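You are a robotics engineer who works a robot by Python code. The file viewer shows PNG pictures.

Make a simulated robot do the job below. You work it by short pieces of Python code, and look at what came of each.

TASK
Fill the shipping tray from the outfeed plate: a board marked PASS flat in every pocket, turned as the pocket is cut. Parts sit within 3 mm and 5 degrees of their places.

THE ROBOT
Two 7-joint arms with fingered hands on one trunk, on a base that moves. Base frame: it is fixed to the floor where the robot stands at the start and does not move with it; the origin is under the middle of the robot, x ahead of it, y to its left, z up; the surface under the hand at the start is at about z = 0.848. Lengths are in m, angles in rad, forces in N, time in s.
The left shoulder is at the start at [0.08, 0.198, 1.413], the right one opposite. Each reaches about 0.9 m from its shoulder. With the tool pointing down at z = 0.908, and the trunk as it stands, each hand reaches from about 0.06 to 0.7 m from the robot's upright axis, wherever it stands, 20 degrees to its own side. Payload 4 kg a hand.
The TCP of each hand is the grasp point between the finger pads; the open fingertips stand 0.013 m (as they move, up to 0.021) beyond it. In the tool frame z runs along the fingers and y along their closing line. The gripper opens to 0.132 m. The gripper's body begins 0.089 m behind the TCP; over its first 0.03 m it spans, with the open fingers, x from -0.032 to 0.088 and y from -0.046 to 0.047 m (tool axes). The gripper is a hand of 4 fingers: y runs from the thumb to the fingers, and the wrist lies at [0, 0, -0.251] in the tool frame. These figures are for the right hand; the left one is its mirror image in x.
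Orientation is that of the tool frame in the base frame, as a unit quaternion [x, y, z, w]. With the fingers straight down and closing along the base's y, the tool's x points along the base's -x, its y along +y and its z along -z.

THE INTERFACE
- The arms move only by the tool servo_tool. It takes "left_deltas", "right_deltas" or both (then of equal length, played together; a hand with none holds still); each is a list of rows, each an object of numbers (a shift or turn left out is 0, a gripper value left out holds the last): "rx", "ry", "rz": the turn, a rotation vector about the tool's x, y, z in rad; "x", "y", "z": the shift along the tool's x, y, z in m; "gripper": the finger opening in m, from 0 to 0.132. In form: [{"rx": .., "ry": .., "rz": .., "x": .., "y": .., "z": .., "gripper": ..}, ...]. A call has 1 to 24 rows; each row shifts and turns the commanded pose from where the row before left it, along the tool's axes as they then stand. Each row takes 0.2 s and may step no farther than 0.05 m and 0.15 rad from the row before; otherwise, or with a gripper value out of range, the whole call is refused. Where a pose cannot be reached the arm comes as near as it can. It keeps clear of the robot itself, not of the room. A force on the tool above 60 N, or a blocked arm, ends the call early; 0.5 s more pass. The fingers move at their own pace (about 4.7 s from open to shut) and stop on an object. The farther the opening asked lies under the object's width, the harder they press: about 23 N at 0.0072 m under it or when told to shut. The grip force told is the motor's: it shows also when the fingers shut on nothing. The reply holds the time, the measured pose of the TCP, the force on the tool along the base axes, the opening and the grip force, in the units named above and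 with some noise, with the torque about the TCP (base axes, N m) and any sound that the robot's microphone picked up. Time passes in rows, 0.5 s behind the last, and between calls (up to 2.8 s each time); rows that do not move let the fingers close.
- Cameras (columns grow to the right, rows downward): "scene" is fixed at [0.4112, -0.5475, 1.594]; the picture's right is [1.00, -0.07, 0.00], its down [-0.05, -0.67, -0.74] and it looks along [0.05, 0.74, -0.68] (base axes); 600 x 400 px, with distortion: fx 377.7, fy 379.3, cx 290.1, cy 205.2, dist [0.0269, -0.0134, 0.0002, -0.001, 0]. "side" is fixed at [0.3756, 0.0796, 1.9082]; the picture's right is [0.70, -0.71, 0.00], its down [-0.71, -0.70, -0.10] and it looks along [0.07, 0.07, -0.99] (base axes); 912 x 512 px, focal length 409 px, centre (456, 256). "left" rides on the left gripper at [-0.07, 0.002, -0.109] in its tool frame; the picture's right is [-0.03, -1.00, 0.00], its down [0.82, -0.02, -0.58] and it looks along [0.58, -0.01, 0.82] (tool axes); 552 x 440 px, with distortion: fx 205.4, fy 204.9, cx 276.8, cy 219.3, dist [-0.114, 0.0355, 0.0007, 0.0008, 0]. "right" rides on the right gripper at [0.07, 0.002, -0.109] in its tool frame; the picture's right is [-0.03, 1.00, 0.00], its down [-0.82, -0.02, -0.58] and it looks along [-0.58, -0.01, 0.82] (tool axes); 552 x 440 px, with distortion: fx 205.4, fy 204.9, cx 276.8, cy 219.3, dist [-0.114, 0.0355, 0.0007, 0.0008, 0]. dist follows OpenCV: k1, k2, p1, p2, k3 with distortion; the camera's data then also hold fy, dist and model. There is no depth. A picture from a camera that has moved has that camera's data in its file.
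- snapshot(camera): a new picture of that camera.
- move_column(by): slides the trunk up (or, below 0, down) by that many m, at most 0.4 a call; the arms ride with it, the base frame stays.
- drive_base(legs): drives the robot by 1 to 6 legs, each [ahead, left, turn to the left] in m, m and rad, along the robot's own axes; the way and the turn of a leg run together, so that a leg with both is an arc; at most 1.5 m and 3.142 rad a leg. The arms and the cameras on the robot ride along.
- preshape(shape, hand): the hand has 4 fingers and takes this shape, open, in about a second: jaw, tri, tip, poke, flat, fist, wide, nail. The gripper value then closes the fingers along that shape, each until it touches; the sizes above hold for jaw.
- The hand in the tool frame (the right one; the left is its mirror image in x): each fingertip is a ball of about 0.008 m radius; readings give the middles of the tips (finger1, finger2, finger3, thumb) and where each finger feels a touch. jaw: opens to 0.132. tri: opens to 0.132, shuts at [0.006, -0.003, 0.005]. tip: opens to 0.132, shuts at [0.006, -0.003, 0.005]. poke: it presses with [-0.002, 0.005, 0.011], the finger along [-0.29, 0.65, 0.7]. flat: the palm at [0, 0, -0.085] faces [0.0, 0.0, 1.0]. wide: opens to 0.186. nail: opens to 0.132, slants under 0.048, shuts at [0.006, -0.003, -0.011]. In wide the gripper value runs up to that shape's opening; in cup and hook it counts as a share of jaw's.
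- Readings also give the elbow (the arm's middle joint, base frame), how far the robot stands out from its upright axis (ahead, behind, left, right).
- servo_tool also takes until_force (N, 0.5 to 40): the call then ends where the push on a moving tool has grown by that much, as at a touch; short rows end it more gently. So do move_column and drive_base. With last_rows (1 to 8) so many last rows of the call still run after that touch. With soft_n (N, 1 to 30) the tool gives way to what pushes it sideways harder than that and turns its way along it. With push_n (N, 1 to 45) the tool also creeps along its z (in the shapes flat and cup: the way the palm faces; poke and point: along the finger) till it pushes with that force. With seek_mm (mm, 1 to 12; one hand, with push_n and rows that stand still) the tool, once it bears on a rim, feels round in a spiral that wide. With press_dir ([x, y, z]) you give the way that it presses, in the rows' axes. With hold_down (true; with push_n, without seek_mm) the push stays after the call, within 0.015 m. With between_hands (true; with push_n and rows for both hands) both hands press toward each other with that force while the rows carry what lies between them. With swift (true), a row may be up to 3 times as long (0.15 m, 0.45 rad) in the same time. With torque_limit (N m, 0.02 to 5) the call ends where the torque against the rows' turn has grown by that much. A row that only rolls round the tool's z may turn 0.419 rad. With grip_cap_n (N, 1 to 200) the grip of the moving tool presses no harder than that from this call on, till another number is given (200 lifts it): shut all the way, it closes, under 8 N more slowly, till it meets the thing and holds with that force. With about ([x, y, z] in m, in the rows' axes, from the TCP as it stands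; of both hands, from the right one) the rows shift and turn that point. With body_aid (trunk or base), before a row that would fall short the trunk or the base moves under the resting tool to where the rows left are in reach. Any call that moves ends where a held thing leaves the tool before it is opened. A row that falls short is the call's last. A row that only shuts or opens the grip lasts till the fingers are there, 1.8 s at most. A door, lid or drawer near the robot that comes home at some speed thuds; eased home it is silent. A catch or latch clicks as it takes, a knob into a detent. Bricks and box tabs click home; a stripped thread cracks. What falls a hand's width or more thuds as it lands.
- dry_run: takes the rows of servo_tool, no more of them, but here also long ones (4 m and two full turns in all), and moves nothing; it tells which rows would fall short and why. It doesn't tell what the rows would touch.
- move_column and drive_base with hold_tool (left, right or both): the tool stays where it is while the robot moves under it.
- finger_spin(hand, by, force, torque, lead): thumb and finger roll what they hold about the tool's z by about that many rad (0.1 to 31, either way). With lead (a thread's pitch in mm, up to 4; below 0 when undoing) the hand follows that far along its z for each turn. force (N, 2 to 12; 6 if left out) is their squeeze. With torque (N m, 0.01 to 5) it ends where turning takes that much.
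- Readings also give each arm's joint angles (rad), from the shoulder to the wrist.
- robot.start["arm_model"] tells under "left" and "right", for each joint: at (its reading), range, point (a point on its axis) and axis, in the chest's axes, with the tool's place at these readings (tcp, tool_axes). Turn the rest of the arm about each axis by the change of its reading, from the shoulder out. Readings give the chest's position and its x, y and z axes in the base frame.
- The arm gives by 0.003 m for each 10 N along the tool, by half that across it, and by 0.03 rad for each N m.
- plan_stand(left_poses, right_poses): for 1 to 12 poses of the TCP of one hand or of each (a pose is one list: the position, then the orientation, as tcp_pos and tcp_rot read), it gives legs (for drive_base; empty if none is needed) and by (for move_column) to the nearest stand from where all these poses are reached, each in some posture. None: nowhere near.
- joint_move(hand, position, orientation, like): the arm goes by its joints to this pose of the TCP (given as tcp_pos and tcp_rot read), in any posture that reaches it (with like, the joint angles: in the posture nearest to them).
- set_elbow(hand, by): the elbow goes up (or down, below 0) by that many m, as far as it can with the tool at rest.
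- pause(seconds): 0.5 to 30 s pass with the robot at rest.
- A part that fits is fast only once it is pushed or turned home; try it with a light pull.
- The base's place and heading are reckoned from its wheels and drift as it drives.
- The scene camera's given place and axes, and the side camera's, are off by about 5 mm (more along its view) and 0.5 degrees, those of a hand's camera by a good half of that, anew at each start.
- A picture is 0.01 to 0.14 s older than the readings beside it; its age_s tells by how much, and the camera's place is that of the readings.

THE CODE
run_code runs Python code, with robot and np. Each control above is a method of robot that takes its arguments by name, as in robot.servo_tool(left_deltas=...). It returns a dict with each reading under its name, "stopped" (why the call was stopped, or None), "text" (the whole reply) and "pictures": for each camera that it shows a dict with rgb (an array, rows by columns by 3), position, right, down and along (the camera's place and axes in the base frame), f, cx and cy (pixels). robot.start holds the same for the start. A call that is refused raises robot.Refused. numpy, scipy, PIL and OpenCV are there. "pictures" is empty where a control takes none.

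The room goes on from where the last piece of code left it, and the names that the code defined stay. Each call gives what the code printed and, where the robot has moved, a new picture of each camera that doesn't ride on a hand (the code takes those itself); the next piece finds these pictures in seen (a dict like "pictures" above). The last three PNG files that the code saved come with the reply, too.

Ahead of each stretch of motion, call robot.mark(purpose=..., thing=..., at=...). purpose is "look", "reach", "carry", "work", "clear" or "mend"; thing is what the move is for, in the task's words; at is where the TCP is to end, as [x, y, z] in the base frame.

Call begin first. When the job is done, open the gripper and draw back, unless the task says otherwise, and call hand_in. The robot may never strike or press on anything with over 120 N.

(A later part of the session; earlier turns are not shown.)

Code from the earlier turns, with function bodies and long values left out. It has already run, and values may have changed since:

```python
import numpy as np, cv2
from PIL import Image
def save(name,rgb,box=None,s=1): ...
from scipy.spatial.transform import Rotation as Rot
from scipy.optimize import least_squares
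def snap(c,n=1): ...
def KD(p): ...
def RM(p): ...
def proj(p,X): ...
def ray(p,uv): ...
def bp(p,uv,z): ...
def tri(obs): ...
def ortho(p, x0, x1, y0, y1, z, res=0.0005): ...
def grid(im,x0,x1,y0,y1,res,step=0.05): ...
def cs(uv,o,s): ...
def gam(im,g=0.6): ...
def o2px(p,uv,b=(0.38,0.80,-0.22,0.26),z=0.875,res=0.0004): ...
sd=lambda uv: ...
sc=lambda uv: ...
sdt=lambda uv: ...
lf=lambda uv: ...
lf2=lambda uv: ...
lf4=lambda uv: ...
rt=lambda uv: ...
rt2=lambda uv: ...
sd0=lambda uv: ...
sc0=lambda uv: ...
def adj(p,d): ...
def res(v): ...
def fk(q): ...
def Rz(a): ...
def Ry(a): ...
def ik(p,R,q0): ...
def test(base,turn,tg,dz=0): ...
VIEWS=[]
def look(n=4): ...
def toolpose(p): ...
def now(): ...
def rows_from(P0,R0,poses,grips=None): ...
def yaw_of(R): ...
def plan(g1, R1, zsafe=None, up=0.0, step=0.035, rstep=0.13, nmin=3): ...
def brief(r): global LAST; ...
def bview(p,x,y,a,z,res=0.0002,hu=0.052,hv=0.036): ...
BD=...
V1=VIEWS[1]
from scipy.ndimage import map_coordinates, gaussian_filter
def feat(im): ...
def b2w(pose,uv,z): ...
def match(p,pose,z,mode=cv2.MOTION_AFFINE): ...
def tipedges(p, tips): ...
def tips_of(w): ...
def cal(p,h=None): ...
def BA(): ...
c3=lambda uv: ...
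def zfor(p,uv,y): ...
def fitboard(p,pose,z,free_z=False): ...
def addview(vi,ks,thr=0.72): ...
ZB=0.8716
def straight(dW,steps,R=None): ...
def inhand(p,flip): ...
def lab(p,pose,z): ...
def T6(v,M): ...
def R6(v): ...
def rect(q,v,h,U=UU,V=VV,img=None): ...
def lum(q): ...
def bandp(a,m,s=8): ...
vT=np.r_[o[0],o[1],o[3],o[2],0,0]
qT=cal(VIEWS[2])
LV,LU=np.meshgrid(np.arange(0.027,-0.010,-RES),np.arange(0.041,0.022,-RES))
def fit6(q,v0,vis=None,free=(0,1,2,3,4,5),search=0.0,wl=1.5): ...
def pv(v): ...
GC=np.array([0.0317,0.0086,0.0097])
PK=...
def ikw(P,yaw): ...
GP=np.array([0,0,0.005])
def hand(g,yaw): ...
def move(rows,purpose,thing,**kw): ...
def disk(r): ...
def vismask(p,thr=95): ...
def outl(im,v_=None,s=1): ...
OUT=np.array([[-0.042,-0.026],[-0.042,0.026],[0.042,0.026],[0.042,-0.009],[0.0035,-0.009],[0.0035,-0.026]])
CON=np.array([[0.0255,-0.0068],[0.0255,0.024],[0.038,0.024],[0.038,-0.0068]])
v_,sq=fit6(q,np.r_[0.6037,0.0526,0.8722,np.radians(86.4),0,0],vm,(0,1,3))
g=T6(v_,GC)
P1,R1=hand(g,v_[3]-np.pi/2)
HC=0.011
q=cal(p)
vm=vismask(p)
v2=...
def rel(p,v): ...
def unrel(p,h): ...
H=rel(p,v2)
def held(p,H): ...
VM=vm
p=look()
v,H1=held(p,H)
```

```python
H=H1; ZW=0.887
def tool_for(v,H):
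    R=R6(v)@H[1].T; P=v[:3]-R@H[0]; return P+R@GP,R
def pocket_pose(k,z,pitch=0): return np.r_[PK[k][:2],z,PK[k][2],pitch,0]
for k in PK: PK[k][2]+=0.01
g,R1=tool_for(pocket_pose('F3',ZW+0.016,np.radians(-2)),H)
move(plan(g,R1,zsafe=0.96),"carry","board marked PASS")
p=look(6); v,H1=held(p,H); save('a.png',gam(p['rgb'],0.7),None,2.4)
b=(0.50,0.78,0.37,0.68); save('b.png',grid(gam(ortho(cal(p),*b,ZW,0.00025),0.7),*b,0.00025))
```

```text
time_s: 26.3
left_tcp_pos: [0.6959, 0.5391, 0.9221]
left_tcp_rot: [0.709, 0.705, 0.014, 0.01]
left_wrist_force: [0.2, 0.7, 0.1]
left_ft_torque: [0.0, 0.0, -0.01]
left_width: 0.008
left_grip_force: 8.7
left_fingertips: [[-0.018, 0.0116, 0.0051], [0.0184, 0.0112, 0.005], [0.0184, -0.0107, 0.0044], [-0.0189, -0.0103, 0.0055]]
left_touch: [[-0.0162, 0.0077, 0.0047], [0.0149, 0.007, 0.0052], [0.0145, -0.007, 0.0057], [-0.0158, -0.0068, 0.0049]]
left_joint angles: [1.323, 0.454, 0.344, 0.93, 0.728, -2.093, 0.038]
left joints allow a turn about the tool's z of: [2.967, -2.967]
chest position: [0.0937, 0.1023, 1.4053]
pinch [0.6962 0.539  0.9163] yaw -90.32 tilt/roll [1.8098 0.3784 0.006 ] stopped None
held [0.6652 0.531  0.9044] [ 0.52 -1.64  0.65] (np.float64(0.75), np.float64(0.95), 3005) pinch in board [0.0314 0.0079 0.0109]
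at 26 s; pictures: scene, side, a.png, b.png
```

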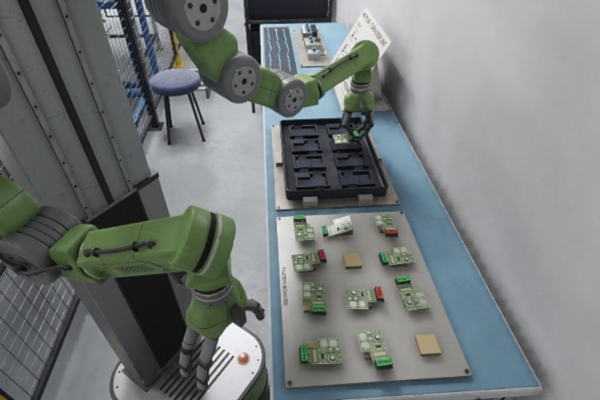

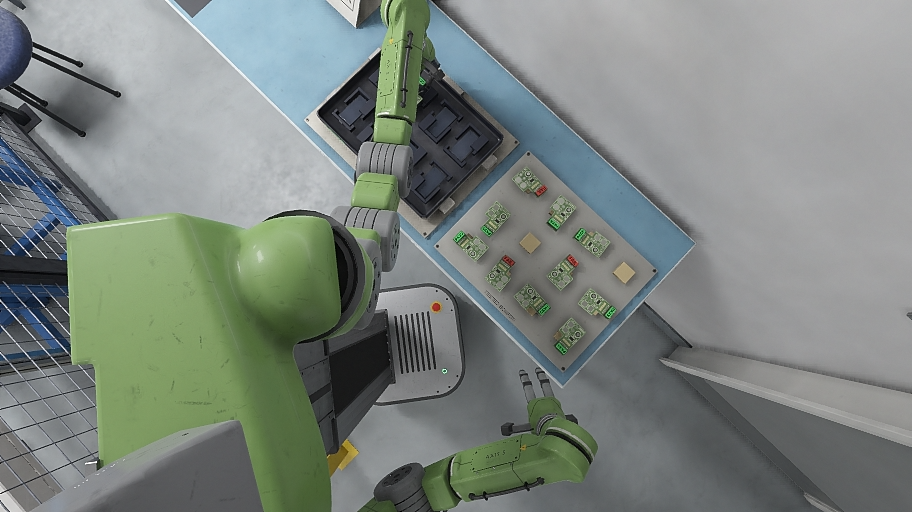

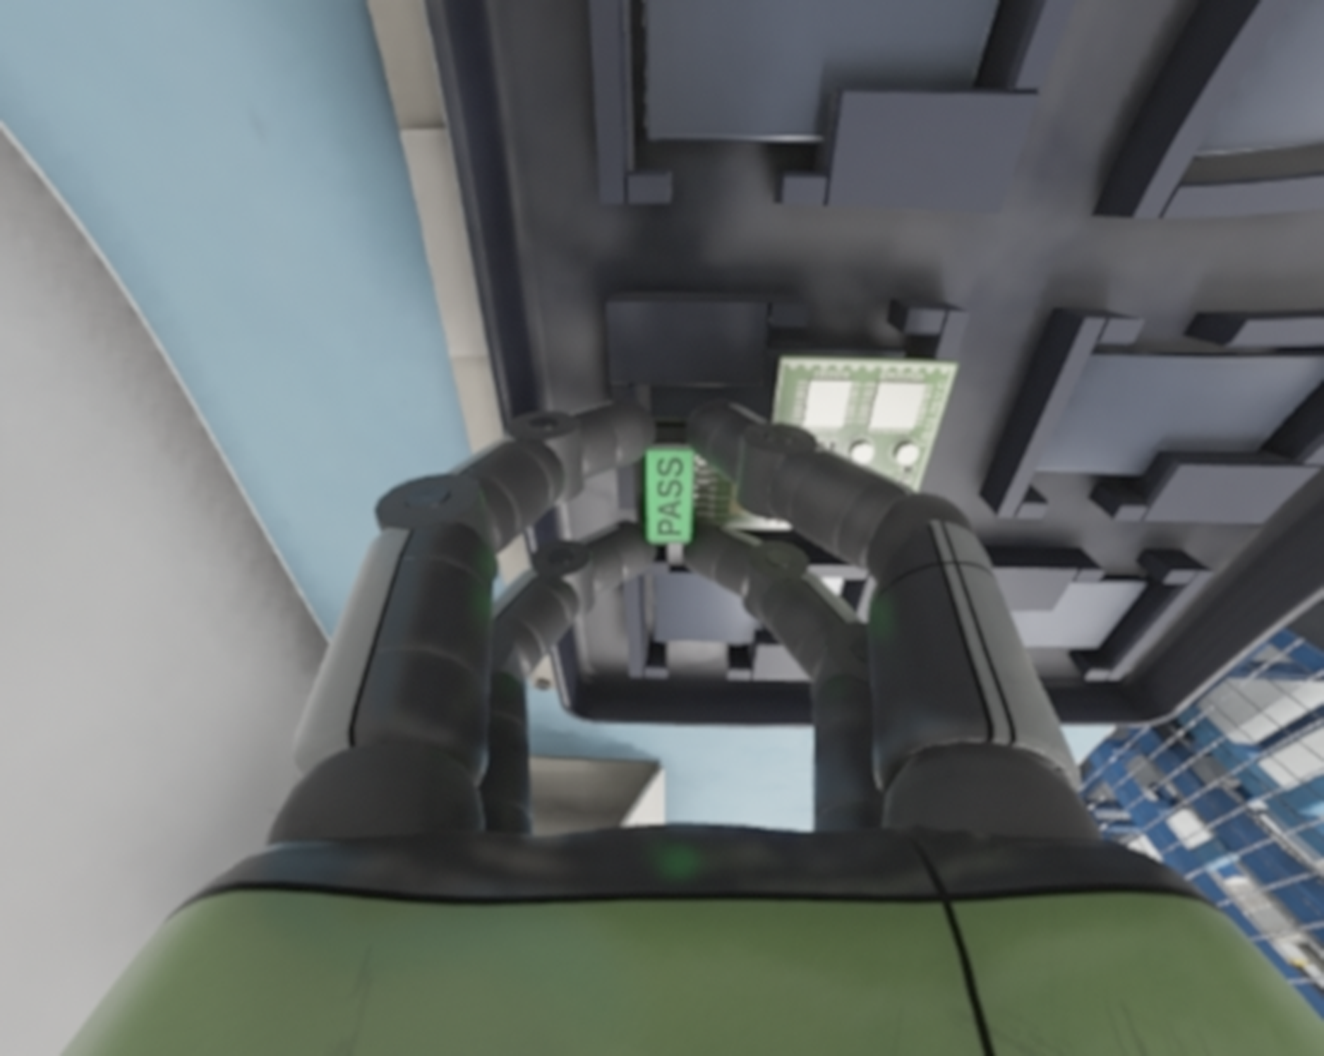

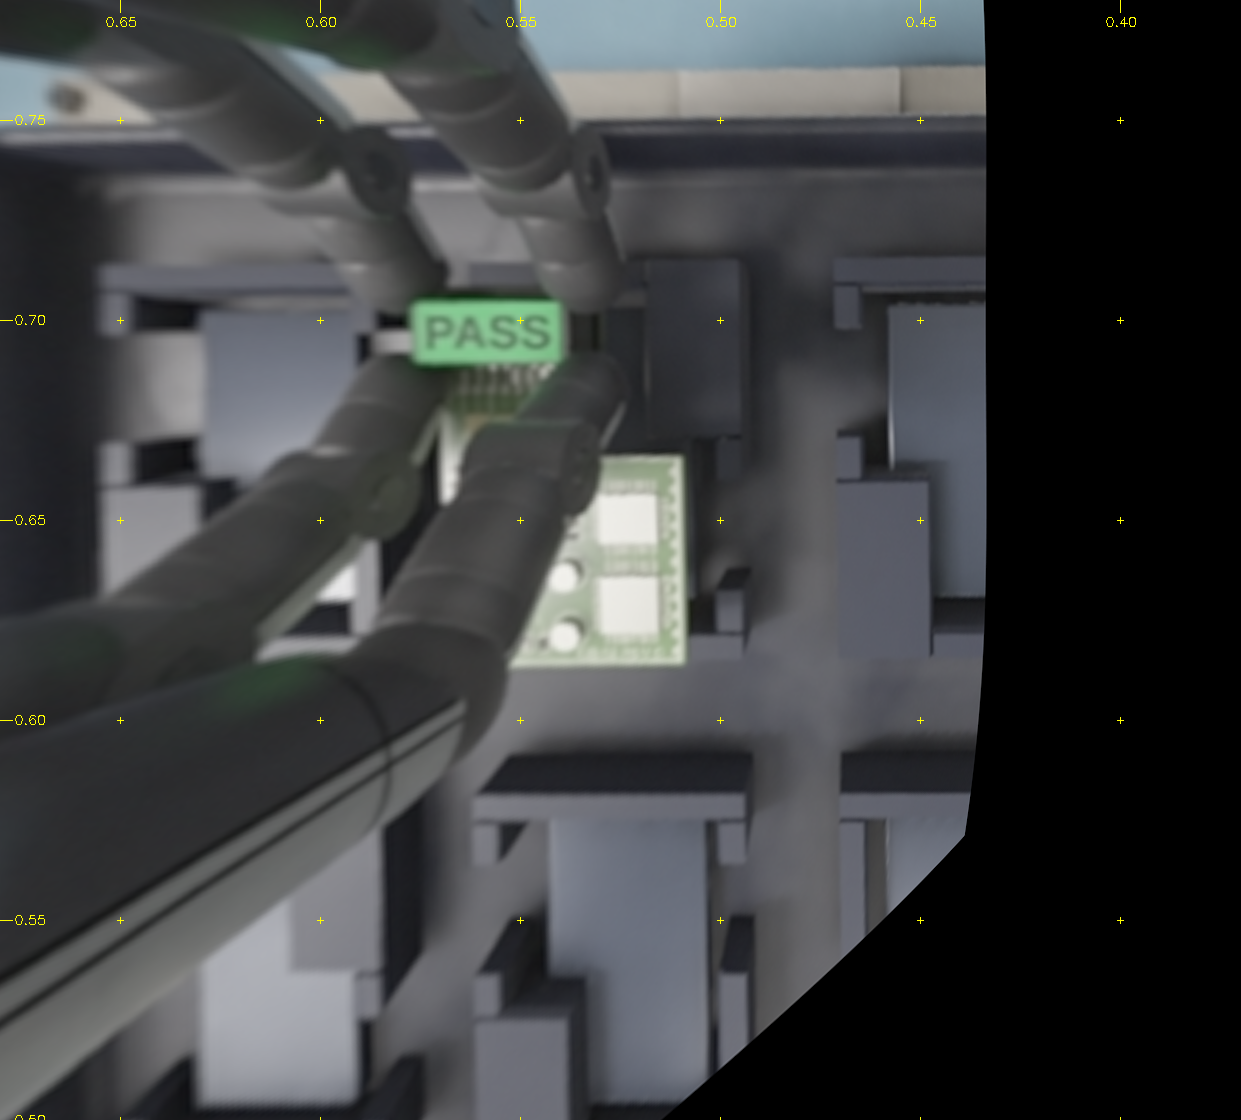

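```python
DIM=dict(A=0.0497,B=0.0338,a=0.0432,b=0.0272,nb=0.0055,nv=-0.0108,g0=-0.0325,g1=-0.0052,px=0.1335,py=0.092)
NAMES=['N1','N2','N3','N4','F1','F2','F3','F4']; FLIP=dict(zip(NAMES,[1,0,1,0,0,1,0,1]))
def pcen(k,D=DIM): return np.array([(0.5 if k[0]=='F' else -0.5)*D['px'],(int(k[1])-2.5)*D['py']])
def polys(D):
    A,B,a,b,nb,nv,g0,g1=[D[k] for k in ['A','B','a','b','nb','nv','g0','g1']]
    return [np.array([(-A,-B),(-A,B),(g0,B),(g0,b),(-a,b),(-a,-b),(g0,-b),(g0,-B)]),np.array([(g1,B),(A,B),(A,-B),(g1,-B),(g1,-b),(nb,-b),(nb,nv),(a,nv),(a,b),(g1,b)])]
_P0=polys(DIM); SAMP=[]
for pi,pl in enumerate(_P0):
    for i in range(len(pl)):
        L=np.linalg.norm(pl[(i+1)%len(pl)]-pl[i]); n=max(2,int(L/0.003))
        for t in np.linspace(0.002/L,1-0.002/L,n): SAMP.append((i+8*pi,(i+1)%len(pl)+8*pi,t))
SI=np.array([s_[0] for s_ in SAMP]); SJ=np.array([s_[1] for s_ in SAMP]); ST=np.array([s_[2] for s_ in SAMP])[:,None]
def traypts(D):
    V=np.vstack(polys(D)); X=V[SI]*(1-ST)+V[SJ]*ST; T=V[SJ]-V[SI]; T/=np.linalg.norm(T,axis=1,keepdims=True)
    Xs=np.vstack([X*(1-2*FLIP[k])+pcen(k,D) for k in NAMES]); Ts=np.vstack([T for k in NAMES])
    return np.c_[Xs,np.zeros(len(Xs))],np.c_[Ts,np.zeros(len(Xs))]
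def findedges(q,v,D,vis,rng,L):
    X,T=traypts(D); uv=proj(q,T6(v,X)); t=proj(q,T6(v,X+T*0.0005))-uv; t/=np.linalg.norm(t,axis=1,keepdims=True)+1e-9; n=np.c_[-t[:,1],t[:,0]]
    Xc=(T6(v,X)-q['position'])@RM(q).T
    ok=(uv[:,0]>5)&(uv[:,0]<546)&(uv[:,1]>5)&(uv[:,1]<338)&(np.hypot(Xc[:,0],Xc[:,1])<1.6*Xc[:,2])
    ok&=map_coordinates(vis*1.0,[uv[:,1],uv[:,0]],order=0)>0.5
    s=np.arange(-rng-0.5,rng+0.51,0.25); idx=np.nonzero(ok)[0]
    pr=0
    for o in [-1.5,0,1.5]:
        pts=uv[idx,None]+n[idx,None]*s[None,:,None]+t[idx,None]*o
        pr=pr+map_coordinates(L,[pts[...,1],pts[...,0]],order=3)/3
    d=np.abs(np.gradient(pr,axis=1))*4; k=(d*np.exp(-(s/(rng*1.3))**2)).argmax(1)
    for _ in range(4):
        kk=np.clip(k,1,len(s)-2); ar=np.arange(len(k)); k=kk+np.argmax(np.c_[d[ar,kk-1],d[ar,kk],d[ar,kk+1]],1)-1
    good=(k>0)&(k<len(s)-1)&(d[np.arange(len(k)),k]>0.02)
    return idx[good],(uv[idx]+n[idx]*s[k][:,None])[good],n[idx][good]
def fittray(p,v0,vis,k=None,tilt=0.004,D=DIM):
    q=cal(p); L=gaussian_filter(lum(q),0.5); v=np.array(v0,float); X,_=traypts(D)
    for rng in [6,4,2.5,1.5,1.5]:
        idx,e,n=findedges(q,v,D,vis,rng,L)
        w=np.ones(len(idx)) if k is None else 1/np.sqrt(1+(np.linalg.norm(X[idx,:2]-pcen(k,D),axis=1)/0.1)**2)
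        f=lambda v:np.r_[w*np.sum((proj(q,T6(v,X[idx]))-e)*n,1)/0.4,(v[4:6]-np.array(v0)[4:6])/tilt]
        s=least_squares(f,v,loss='cauchy',x_scale=0.001,f_scale=max(1,rng/2)); v=s.x
    return v,(len(idx),round(float(np.median(np.abs(s.fun[:-2]/w))*0.4),2)),(idx,e,n)
def heldmask(p,v,VM):
    m=VM.astype(np.uint8).copy(); q=cal(p); z=np.zeros_like(m)
    for pl,h in [(OUT,0),(OUT,-0.002),(CON,HC)]:
        cv2.fillPoly(z,[np.round(proj(q,T6(v,np.c_[pl,np.full(len(pl),h)]))).astype(np.int32)],1)
    return (m>0)&(cv2.dilate(z,disk(4))==0)
def drawtray(p,vt,box,s,D=DIM,g=0.6):
    q=cal(p); im=np.array(Image.fromarray(gam(p['rgb'],g).astype(np.uint8)).crop(box).resize((int((box[2]-box[0])*s),int((box[3]-box[1])*s)),Image.LANCZOS))
    for uv in (proj(q,T6(vt,traypts(D)[0]))-box[:2]+0.5)*s-0.5:
        if np.abs(uv).max()<5000: cv2.circle(im,tuple(int(x) for x in np.round(uv*16)),16,(255,60,0),-1,cv2.LINE_AA,4)
    return im
VT0=np.array([0.5985,0.481,ZW,0.007,0,0]); PH=p; vis=heldmask(p,v,VM)
vt,sq,E2=fittray(p,VT0,vis); print(pv(vt),sq)
m1=np.zeros((440,552),bool); m1[:, :104]=True
vt1,sq,E1=fittray(V1,VT0,m1); print(pv(vt1),sq)
dk=list(DIM)
for it in range(3):
    def f(x):
        D=dict(zip(dk,x[:10])); X,_=traypts(D); r=[]
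        for pp,E,d in [(PH,E2,x[16:22]),(V1,E1,x[22:28])]:
            r+=[np.sum((proj(adj(cal(pp),d),T6(x[10:16],X[E[0]]))-E[1])*E[2],1)/0.6,d[:3]/0.0008,d[3:]/0.002]
        return np.concatenate(r+[x[14:16]/0.002])
    s=least_squares(f,np.r_[[DIM[k] for k in dk],vt,np.zeros(12)],loss='soft_l1',x_scale=0.001)
    DIM.update(zip(dk,s.x[:10])); 
    vt,sq,E2=fittray(PH,s.x[10:16],vis); vt1,sq1,E1=fittray(V1,s.x[10:16],m1)
print({k:round(float(x),4) for k,x in DIM.items()},pv(s.x[10:16]),s.x[16:]); print(pv(vt),sq,pv(vt1),sq1)
save('a.png',drawtray(PH,vt,(230,0,552,300),4)); save('b.png',drawtray(V1,vt1,(0,60,140,360),4))
```

```text
[0.5991 0.4825 0.8871] [ 0.73  0.46 -0.45] (368, 0.48)
[0.5996 0.4808 0.8892] [ 0.27 -0.6   1.  ] (244, 0.25)
{'A': 0.0507, 'B': 0.0346, 'a': 0.0442, 'b': 0.028, 'nb': 0.0059, 'nv': -0.0109, 'g0': -0.0326, 'g1': -0.0055, 'px': 0.135, 'py': 0.0927} [0.5979 0.4833 0.8846] [ 0.64 -0.03  0.08] [ 0.0001 -0.0001 -0.0009  0.006  -0.0021  0.0001 -0.0001  0.0001  0.0009
 -0.0066  0.003   0.    ]
[0.5976 0.4826 0.8856] [ 0.65  0.19 -0.49] (382, 0.26) [0.5986 0.4845 0.8858] [ 0.57 -0.28  0.58] (247, 0.25)
at 26 s; pictures: a.png, b.png
```

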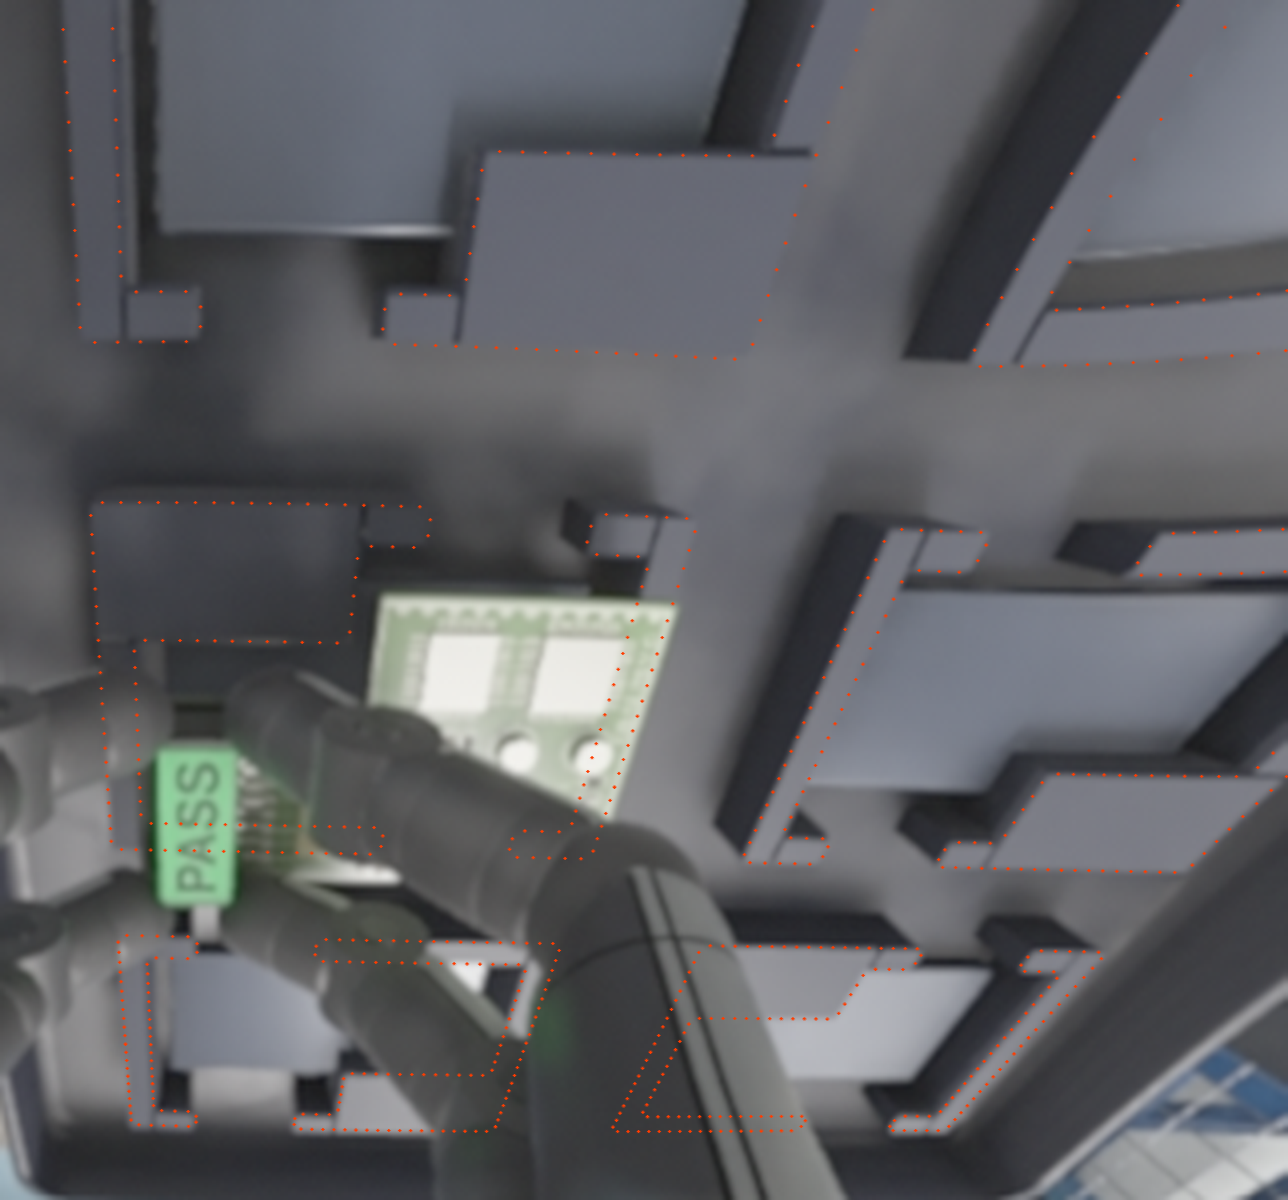

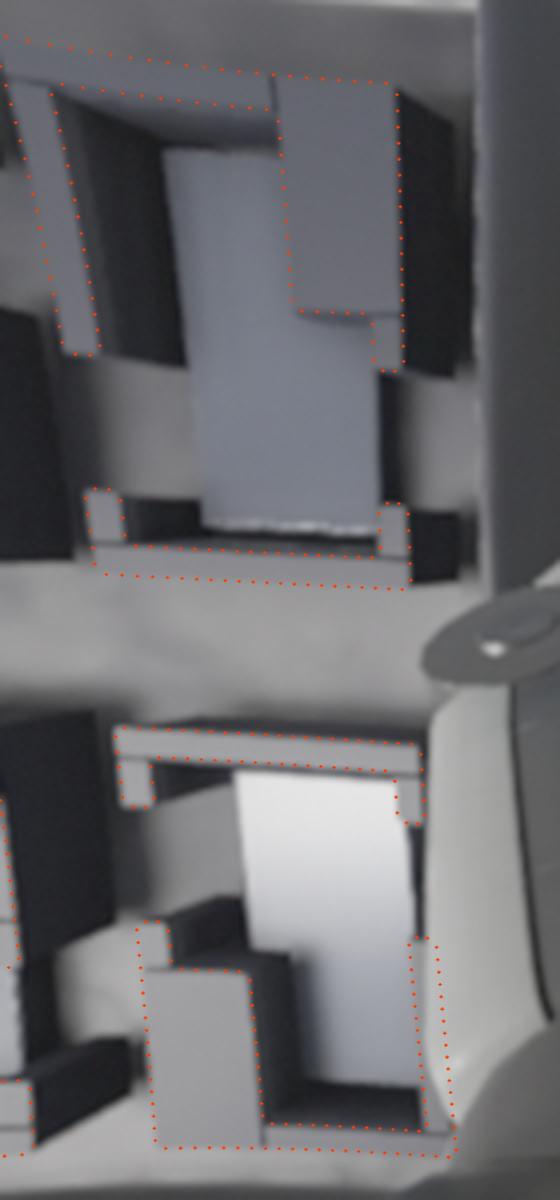

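```python
for k in DIM: DIM[k]*=0.9925
def pocket_from(vt,k,h,pitch=0):
    Rt=R6(vt)@Rz(np.pi*FLIP[k]); c=T6(vt,np.r_[pcen(k),0])+Rt@np.array([0.0004,0,h])
    return np.r_[c,Rot.from_matrix(Rt@Ry(pitch)).as_euler('ZYX')]
def offs(v,vt,k):
    t=pocket_from(vt,k,0); d=R6(t).T@(v[:3]-t[:3]); e=Rot.from_matrix(R6(t).T@R6(v)).as_euler('ZYX')
    print(k,'board off pocket mm',np.round(d*1000,1),'deg',np.round(np.degrees(e),2)); return d,e
vt,sq,_=fittray(PH,vt,vis,'F3',tilt=0.02); print(pv(vt),sq); offs(v,vt,'F3')
H=H1
g,R1=tool_for(pocket_from(vt,'F3',0.006,np.radians(-2)),H)
move(plan(g,R1,step=0.008,nmin=3),"carry","board marked PASS")
p=look(6); v,H1=held(p,H); vis=heldmask(p,v,VM); vt,sq,_=fittray(p,vt,vis,'F3',tilt=0.02); print(pv(vt),sq); offs(v,vt,'F3')
save('a.png',drawtray(p,vt,(230,60,450,260),6))
```

```text
[0.5983 0.4825 0.8867] [ 0.64  0.16 -0.4 ] (381, 0.25)
F3 board off pocket mm [-0.1  1.6 18.2] deg [-0.14 -1.8   1.04]
time_s: 28.4
left_tcp_pos: [0.6979, 0.5361, 0.9077]
left_tcp_rot: [0.709, 0.705, 0.009, 0.017]
left_wrist_force: [0.5, 0.9, -0.5]
left_ft_torque: [-0.01, 0.02, 0.05]
left_width: 0.0082
left_grip_force: 8.0
left_fingertips: [[-0.018, 0.0116, 0.0051], [0.0184, 0.0112, 0.005], [0.0184, -0.0107, 0.0044], [-0.0177, -0.0109, 0.005]]
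left_touch: [[-0.016, 0.0087, 0.0051], [0.0147, 0.0071, 0.0048], [0.016, -0.0065, 0.0041], [-0.0159, -0.0055, 0.0049]]
left_joint angles: [1.326, 0.466, 0.314, 0.906, 0.719, -2.044, 0.009]
left joints allow a turn about the tool's z of: [2.967, -2.967]
chest position: [0.0938, 0.1026, 1.4053]
pinch [0.6969 0.5372 0.902 ] yaw -90.36 tilt/roll [ 2.1219 -0.6992 -0.0129] stopped None
held [0.666  0.5292 0.8901] [ 0.44 -1.5  -0.48] (np.float64(0.71), np.float64(0.94), 2971) pinch in board [0.0313 0.0077 0.0111]
[0.5987 0.4835 0.8864] [ 0.5   0.08 -0.3 ] (350, 0.25)
F3 board off pocket mm [ 0.2 -0.9  4.1] deg [-0.07 -1.58 -0.18]
at 28 s; pictures: scene, side, a.png
```

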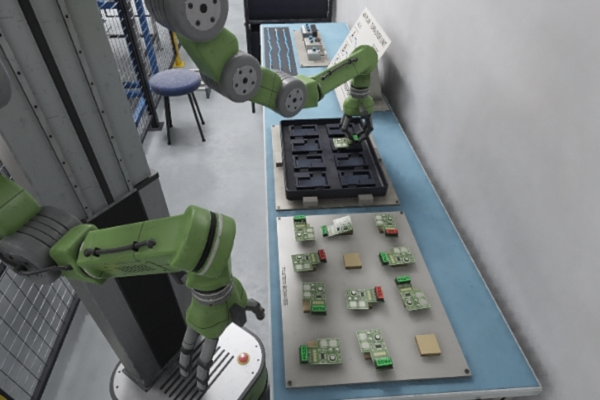

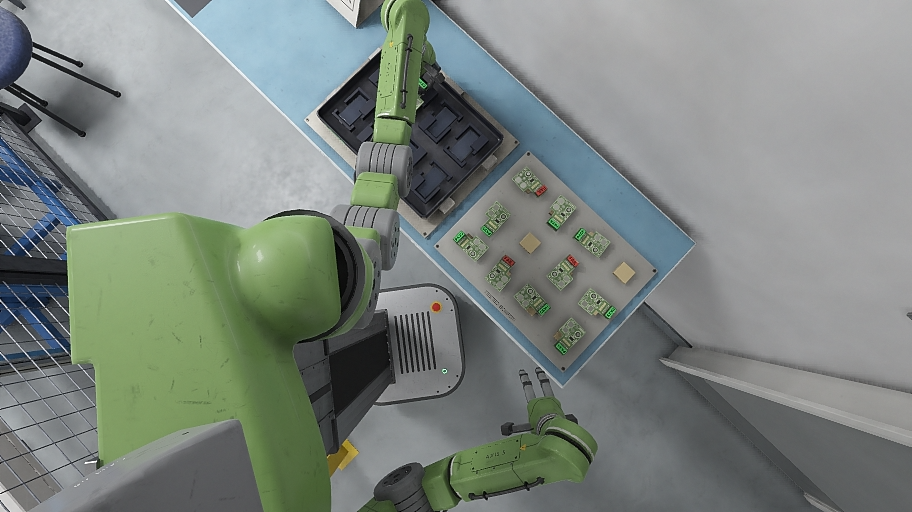

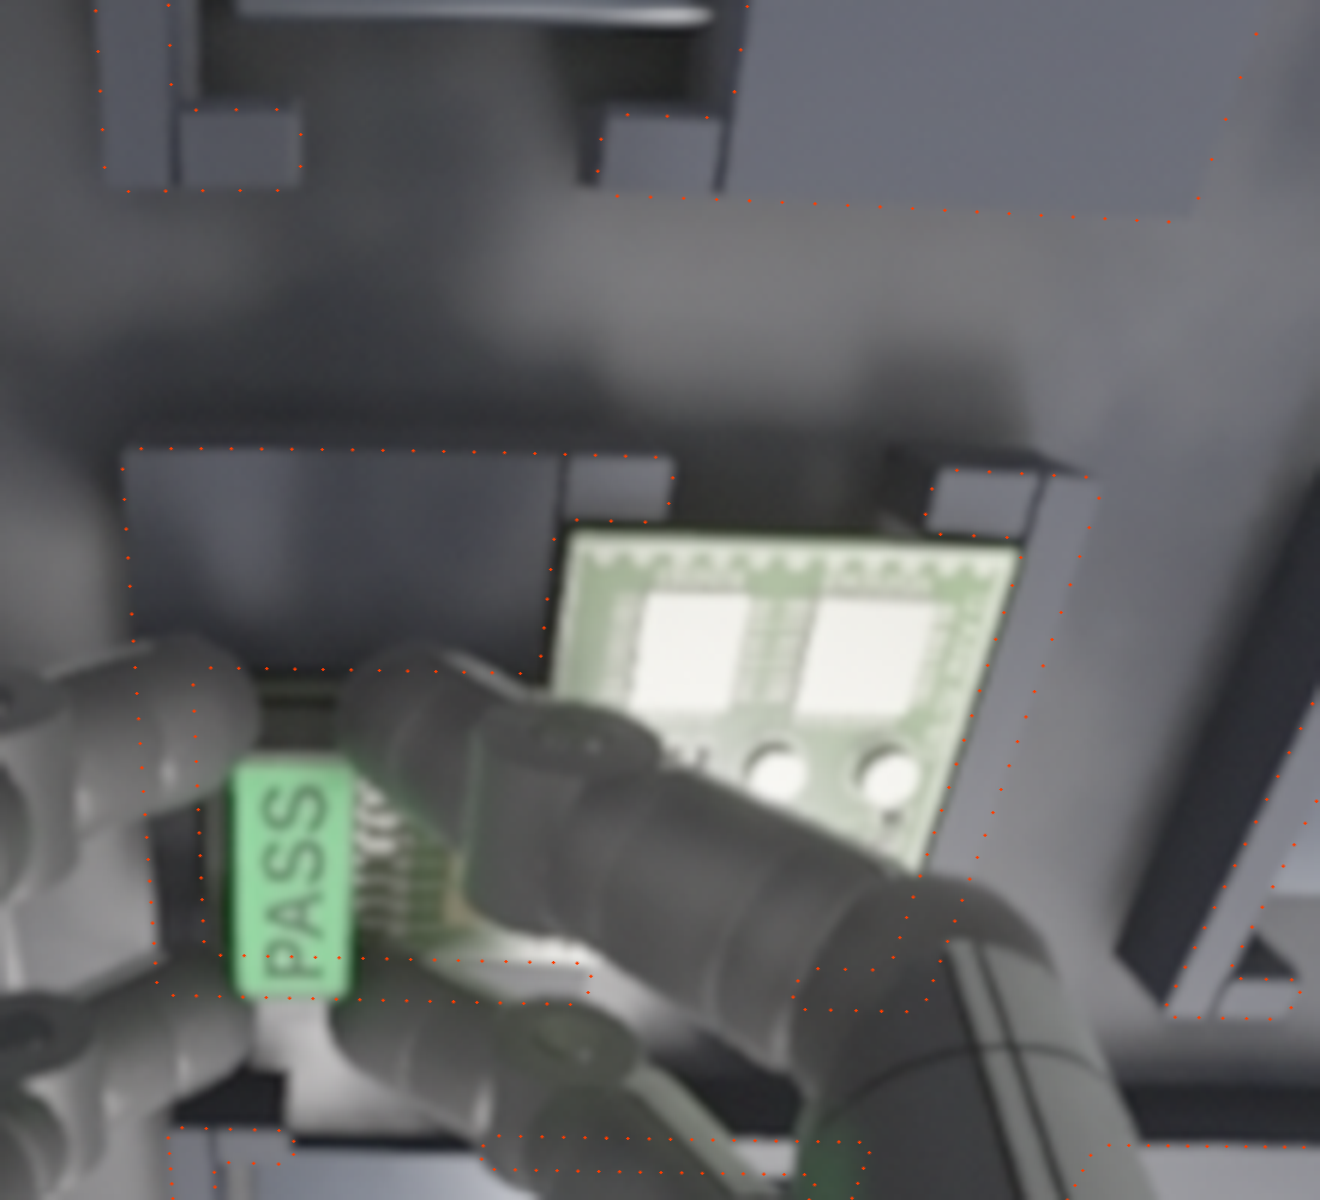

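```python
H=H1
def insert_rows(vt,k,H,hs,pitch=-2):
    P0,R0=now(); poses=[]
    for h in hs:
        g,R=tool_for(pocket_from(vt,k,h,np.radians(pitch)),H); poses.append((g-R@GP,R))
    return rows_from(P0,R0,poses)
move(insert_rows(vt,'F3',H,[0.003,0.0015,0,-0.001,-0.002,-0.003,-0.004],-1.6),"carry","board marked PASS",until_force=2.5)
p=look(6); v,H1=held(p,H); vis=heldmask(p,v,VM); vt,sq,_=fittray(p,vt,vis,'F3',tilt=0.02); print(pv(vt),sq); offs(v,vt,'F3')
save('a.png',drawtray(p,vt,(230,60,450,260),6))
```

```text
time_s: 30.3
left_tcp_pos: [0.6967, 0.5377, 0.9026]
left_tcp_rot: [0.709, 0.705, 0.009, 0.017]
left_wrist_force: [0.2, -0.2, 1.1]
left_ft_torque: [0.02, -0.03, 0.01]
left_width: 0.0087
left_grip_force: 7.8
left_fingertips: [[-0.018, 0.0116, 0.0051], [0.0184, 0.0112, 0.005], [0.0177, -0.0102, 0.0037], [-0.0177, -0.0109, 0.005]]
left_touch: [[-0.0162, 0.008, 0.0057], [0.0149, 0.008, 0.005], [0.0163, -0.0067, 0.0043], [-0.0161, -0.0064, 0.0048]]
left_joint angles: [1.328, 0.473, 0.302, 0.897, 0.707, -2.023, -0.005]
left joints allow a turn about the tool's z of: [2.967, -3.142]
chest position: [0.0936, 0.1025, 1.4053]
stopped in row 7 (left hand): the force on the tool changed by as much as was asked; the commanded pose now lies on the row's line, as far along as the tool got
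pinch [0.696  0.5373 0.8967] yaw -90.25 tilt/roll [ 2.0345 -0.801  -0.0142] stopped stopped in row 7 (left hand): the force on the tool changed by as much as was asked; the commanded pose now lies on the row's line, as far along as the tool got
held [0.6652 0.5291 0.8855] [ 0.44 -0.97 -0.34] (np.float64(0.71), np.float64(0.94), 2929) pinch in board [0.0311 0.0078 0.0108]
[0.5985 0.4825 0.8859] [ 0.6   0.14 -0.39] (333, 0.26)
F3 board off pocket mm [-0.2 -0.   0. ] deg [-0.17 -1.11  0.05]
at 30 s; pictures: scene, side, a.png
```

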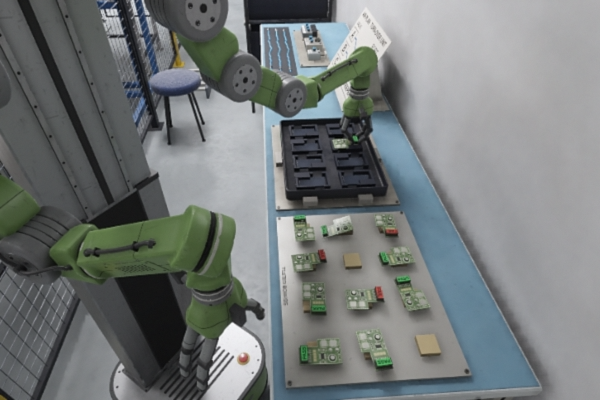

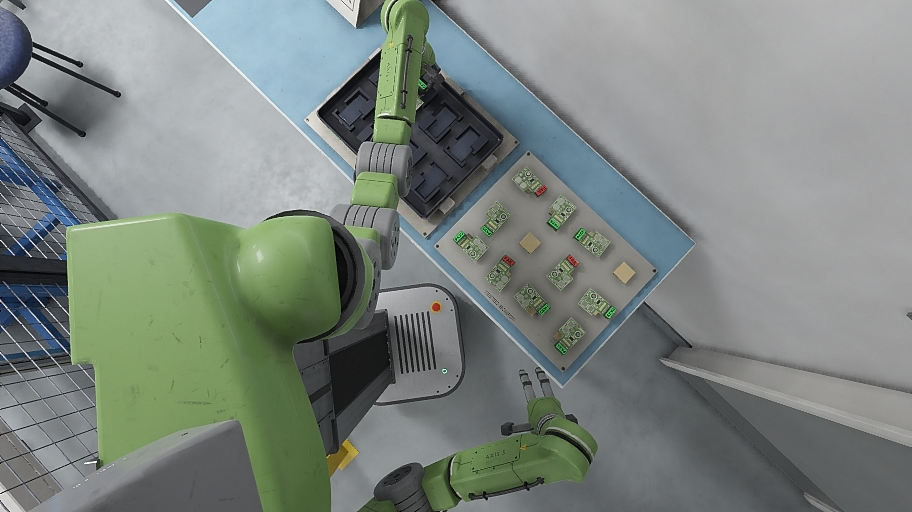

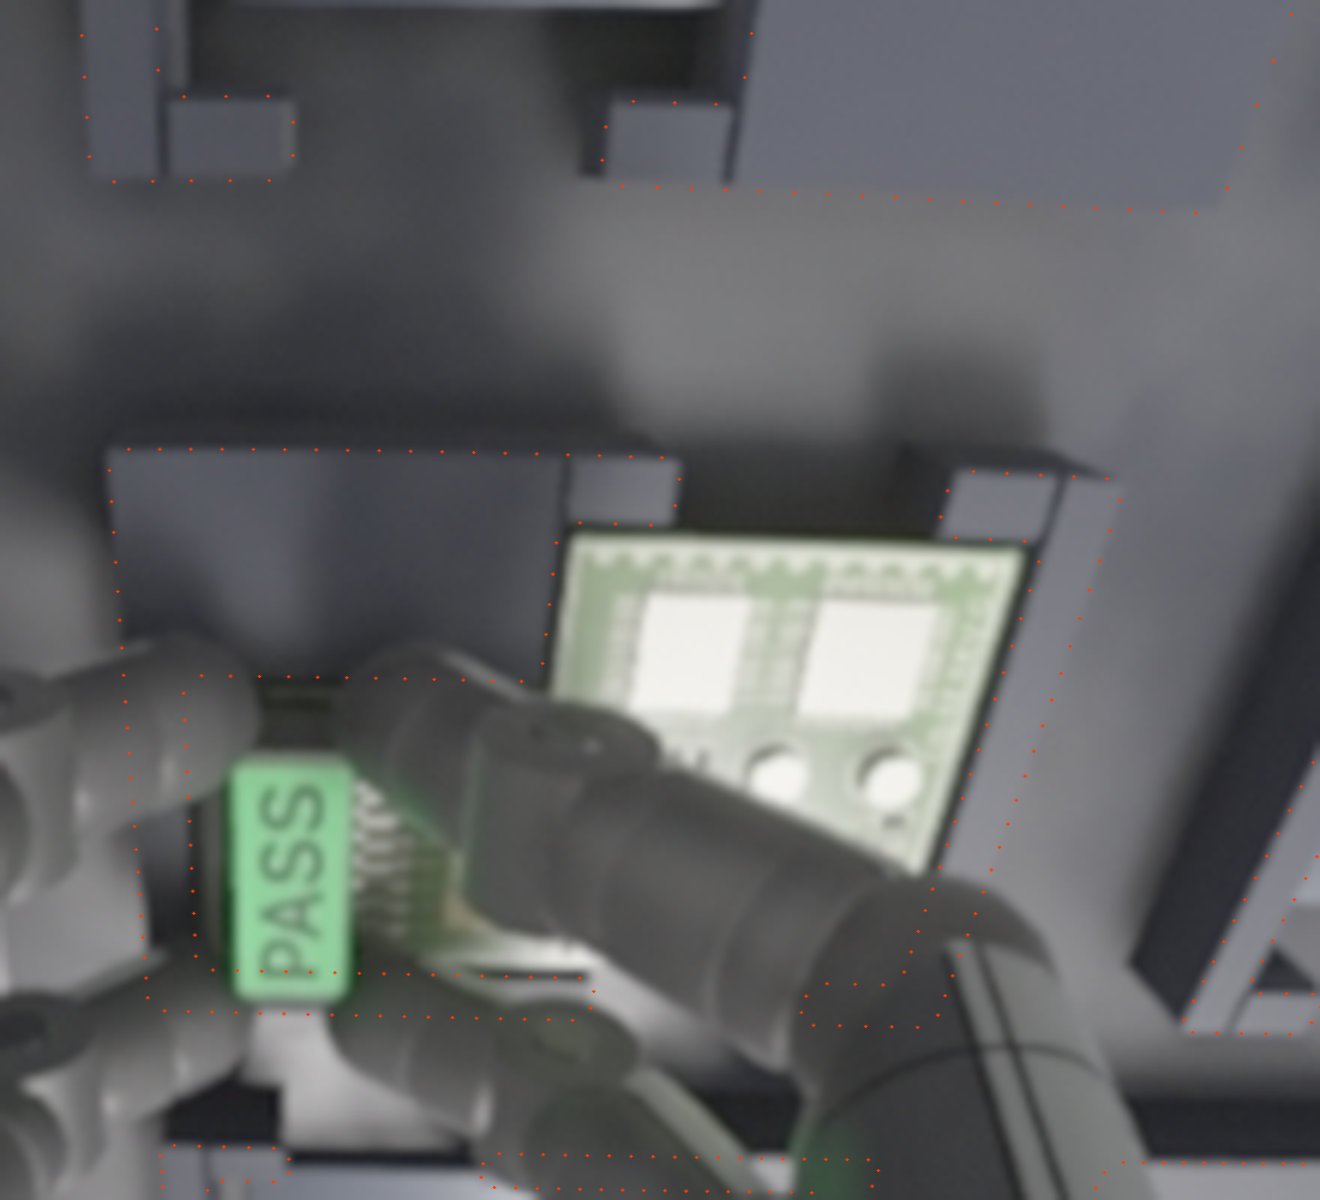

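```python
move([{'gripper':0.024},{}],"clear","board marked PASS")
p=look(6); vt,sq,_=fittray(p,vt,vis,'F3',tilt=0.02)
v,sq=fit6(cal(p),pocket_from(vt,'F3',-0.006),cv2.erode(VM.astype(np.uint8),disk(6))); print(sq); offs(v,vt,'F3')
save('a.png',drawtray(p,vt,(230,60,450,260),6))
```

```text
time_s: 32.0
left_tcp_pos: [0.697, 0.5377, 0.9024]
left_tcp_rot: [0.709, 0.705, 0.009, 0.017]
left_wrist_force: [1.1, -0.8, 1.4]
left_mean force: [0.27, 0.11, 1.07]
left_ft_torque: [-0.03, -0.05, -0.01]
left_width: 0.023
left_grip_force: 0.1
left_fingertips: [[-0.0178, 0.0099, 0.0022], [0.0183, 0.0106, 0.0023], [0.0181, -0.0136, 0.0026], [-0.0178, -0.0151, 0.0036]]
left_touch: [[-0.0166, 0.0071, 0.0086], [0.0152, 0.0057, 0.0088], -, -]
left_joint angles: [1.328, 0.473, 0.302, 0.897, 0.707, -2.023, -0.005]
left joints allow a turn about the tool's z of: [2.967, -3.142]
chest position: [0.0937, 0.1026, 1.4052]
pinch [0.6962 0.5373 0.8965] yaw -90.26 tilt/roll [ 2.0523 -0.7822 -0.014 ] stopped None
(np.float64(0.5), np.float64(0.94), 1950)
F3 board off pocket mm [-1.1 -0.4 -4.1] deg [-0.17 -0.56 -0.32]
at 32 s; pictures: scene, side, a.png
```

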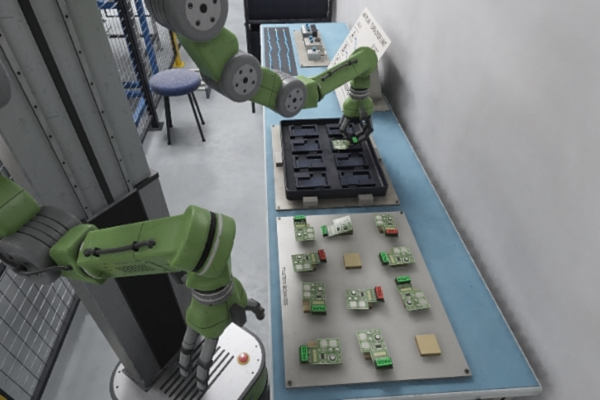

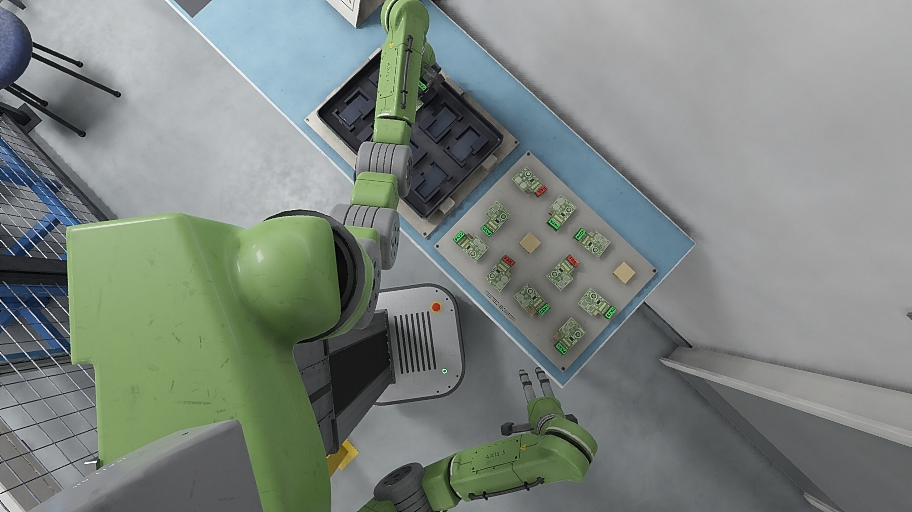

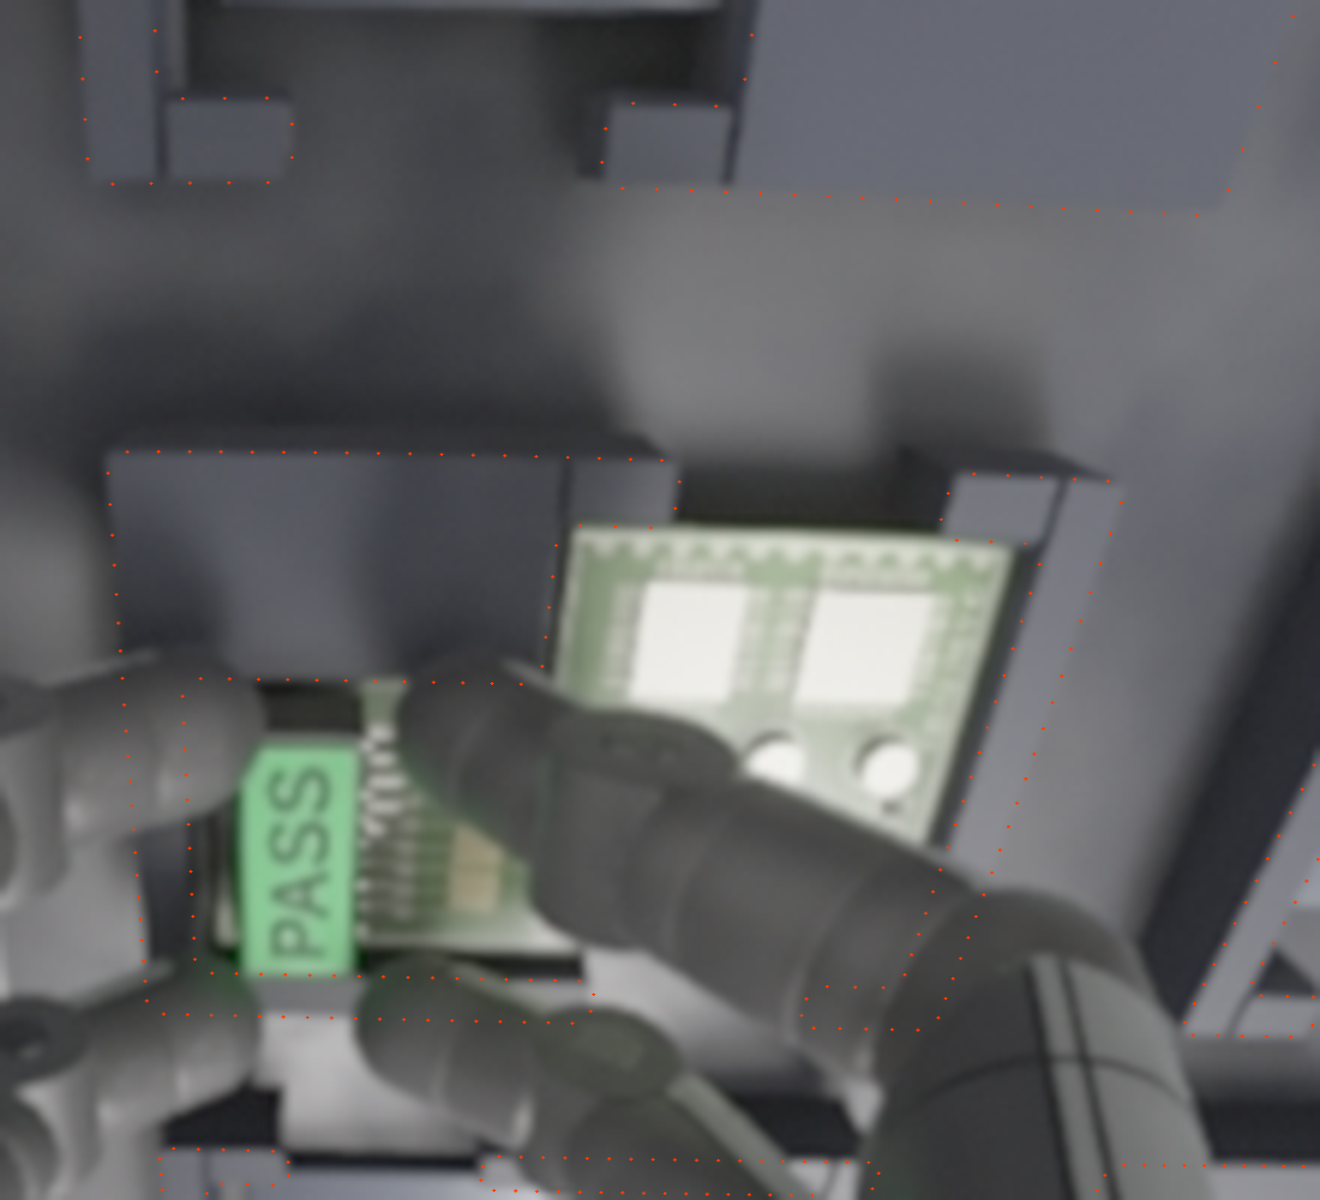

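```python
p=look(4); vt,sq,_=fittray(p,vt,vis,'F3',tilt=0.02)
v,sq=fit6(cal(p),pocket_from(vt,'F3',-0.004),cv2.erode(VM.astype(np.uint8),disk(6))); print(sq); offs(v,vt,'F3')
save('a.png',drawtray(p,vt,(230,60,450,260),6))
print(robot.dry_run(left_deltas=[{}])['text'], now())
```

```text
(np.float64(0.51), np.float64(0.94), 1952)
F3 board off pocket mm [-1.1 -0.4 -4. ] deg [-0.19 -0.6  -0.27]
every row is in reach
left fingertips at the last pose, as now bent (base frame): [[0.707, 0.519, 0.901], [0.707, 0.555, 0.901], [0.685, 0.555, 0.9], [0.682, 0.519, 0.899]] (array([0.6961, 0.5374, 0.9015]), array([[ 0.0051,  0.9993,  0.0357],
       [ 0.9999, -0.0046, -0.0138],
       [-0.0136,  0.0358, -0.9993]]))
at 32 s; pictures: scene, side, a.png
```

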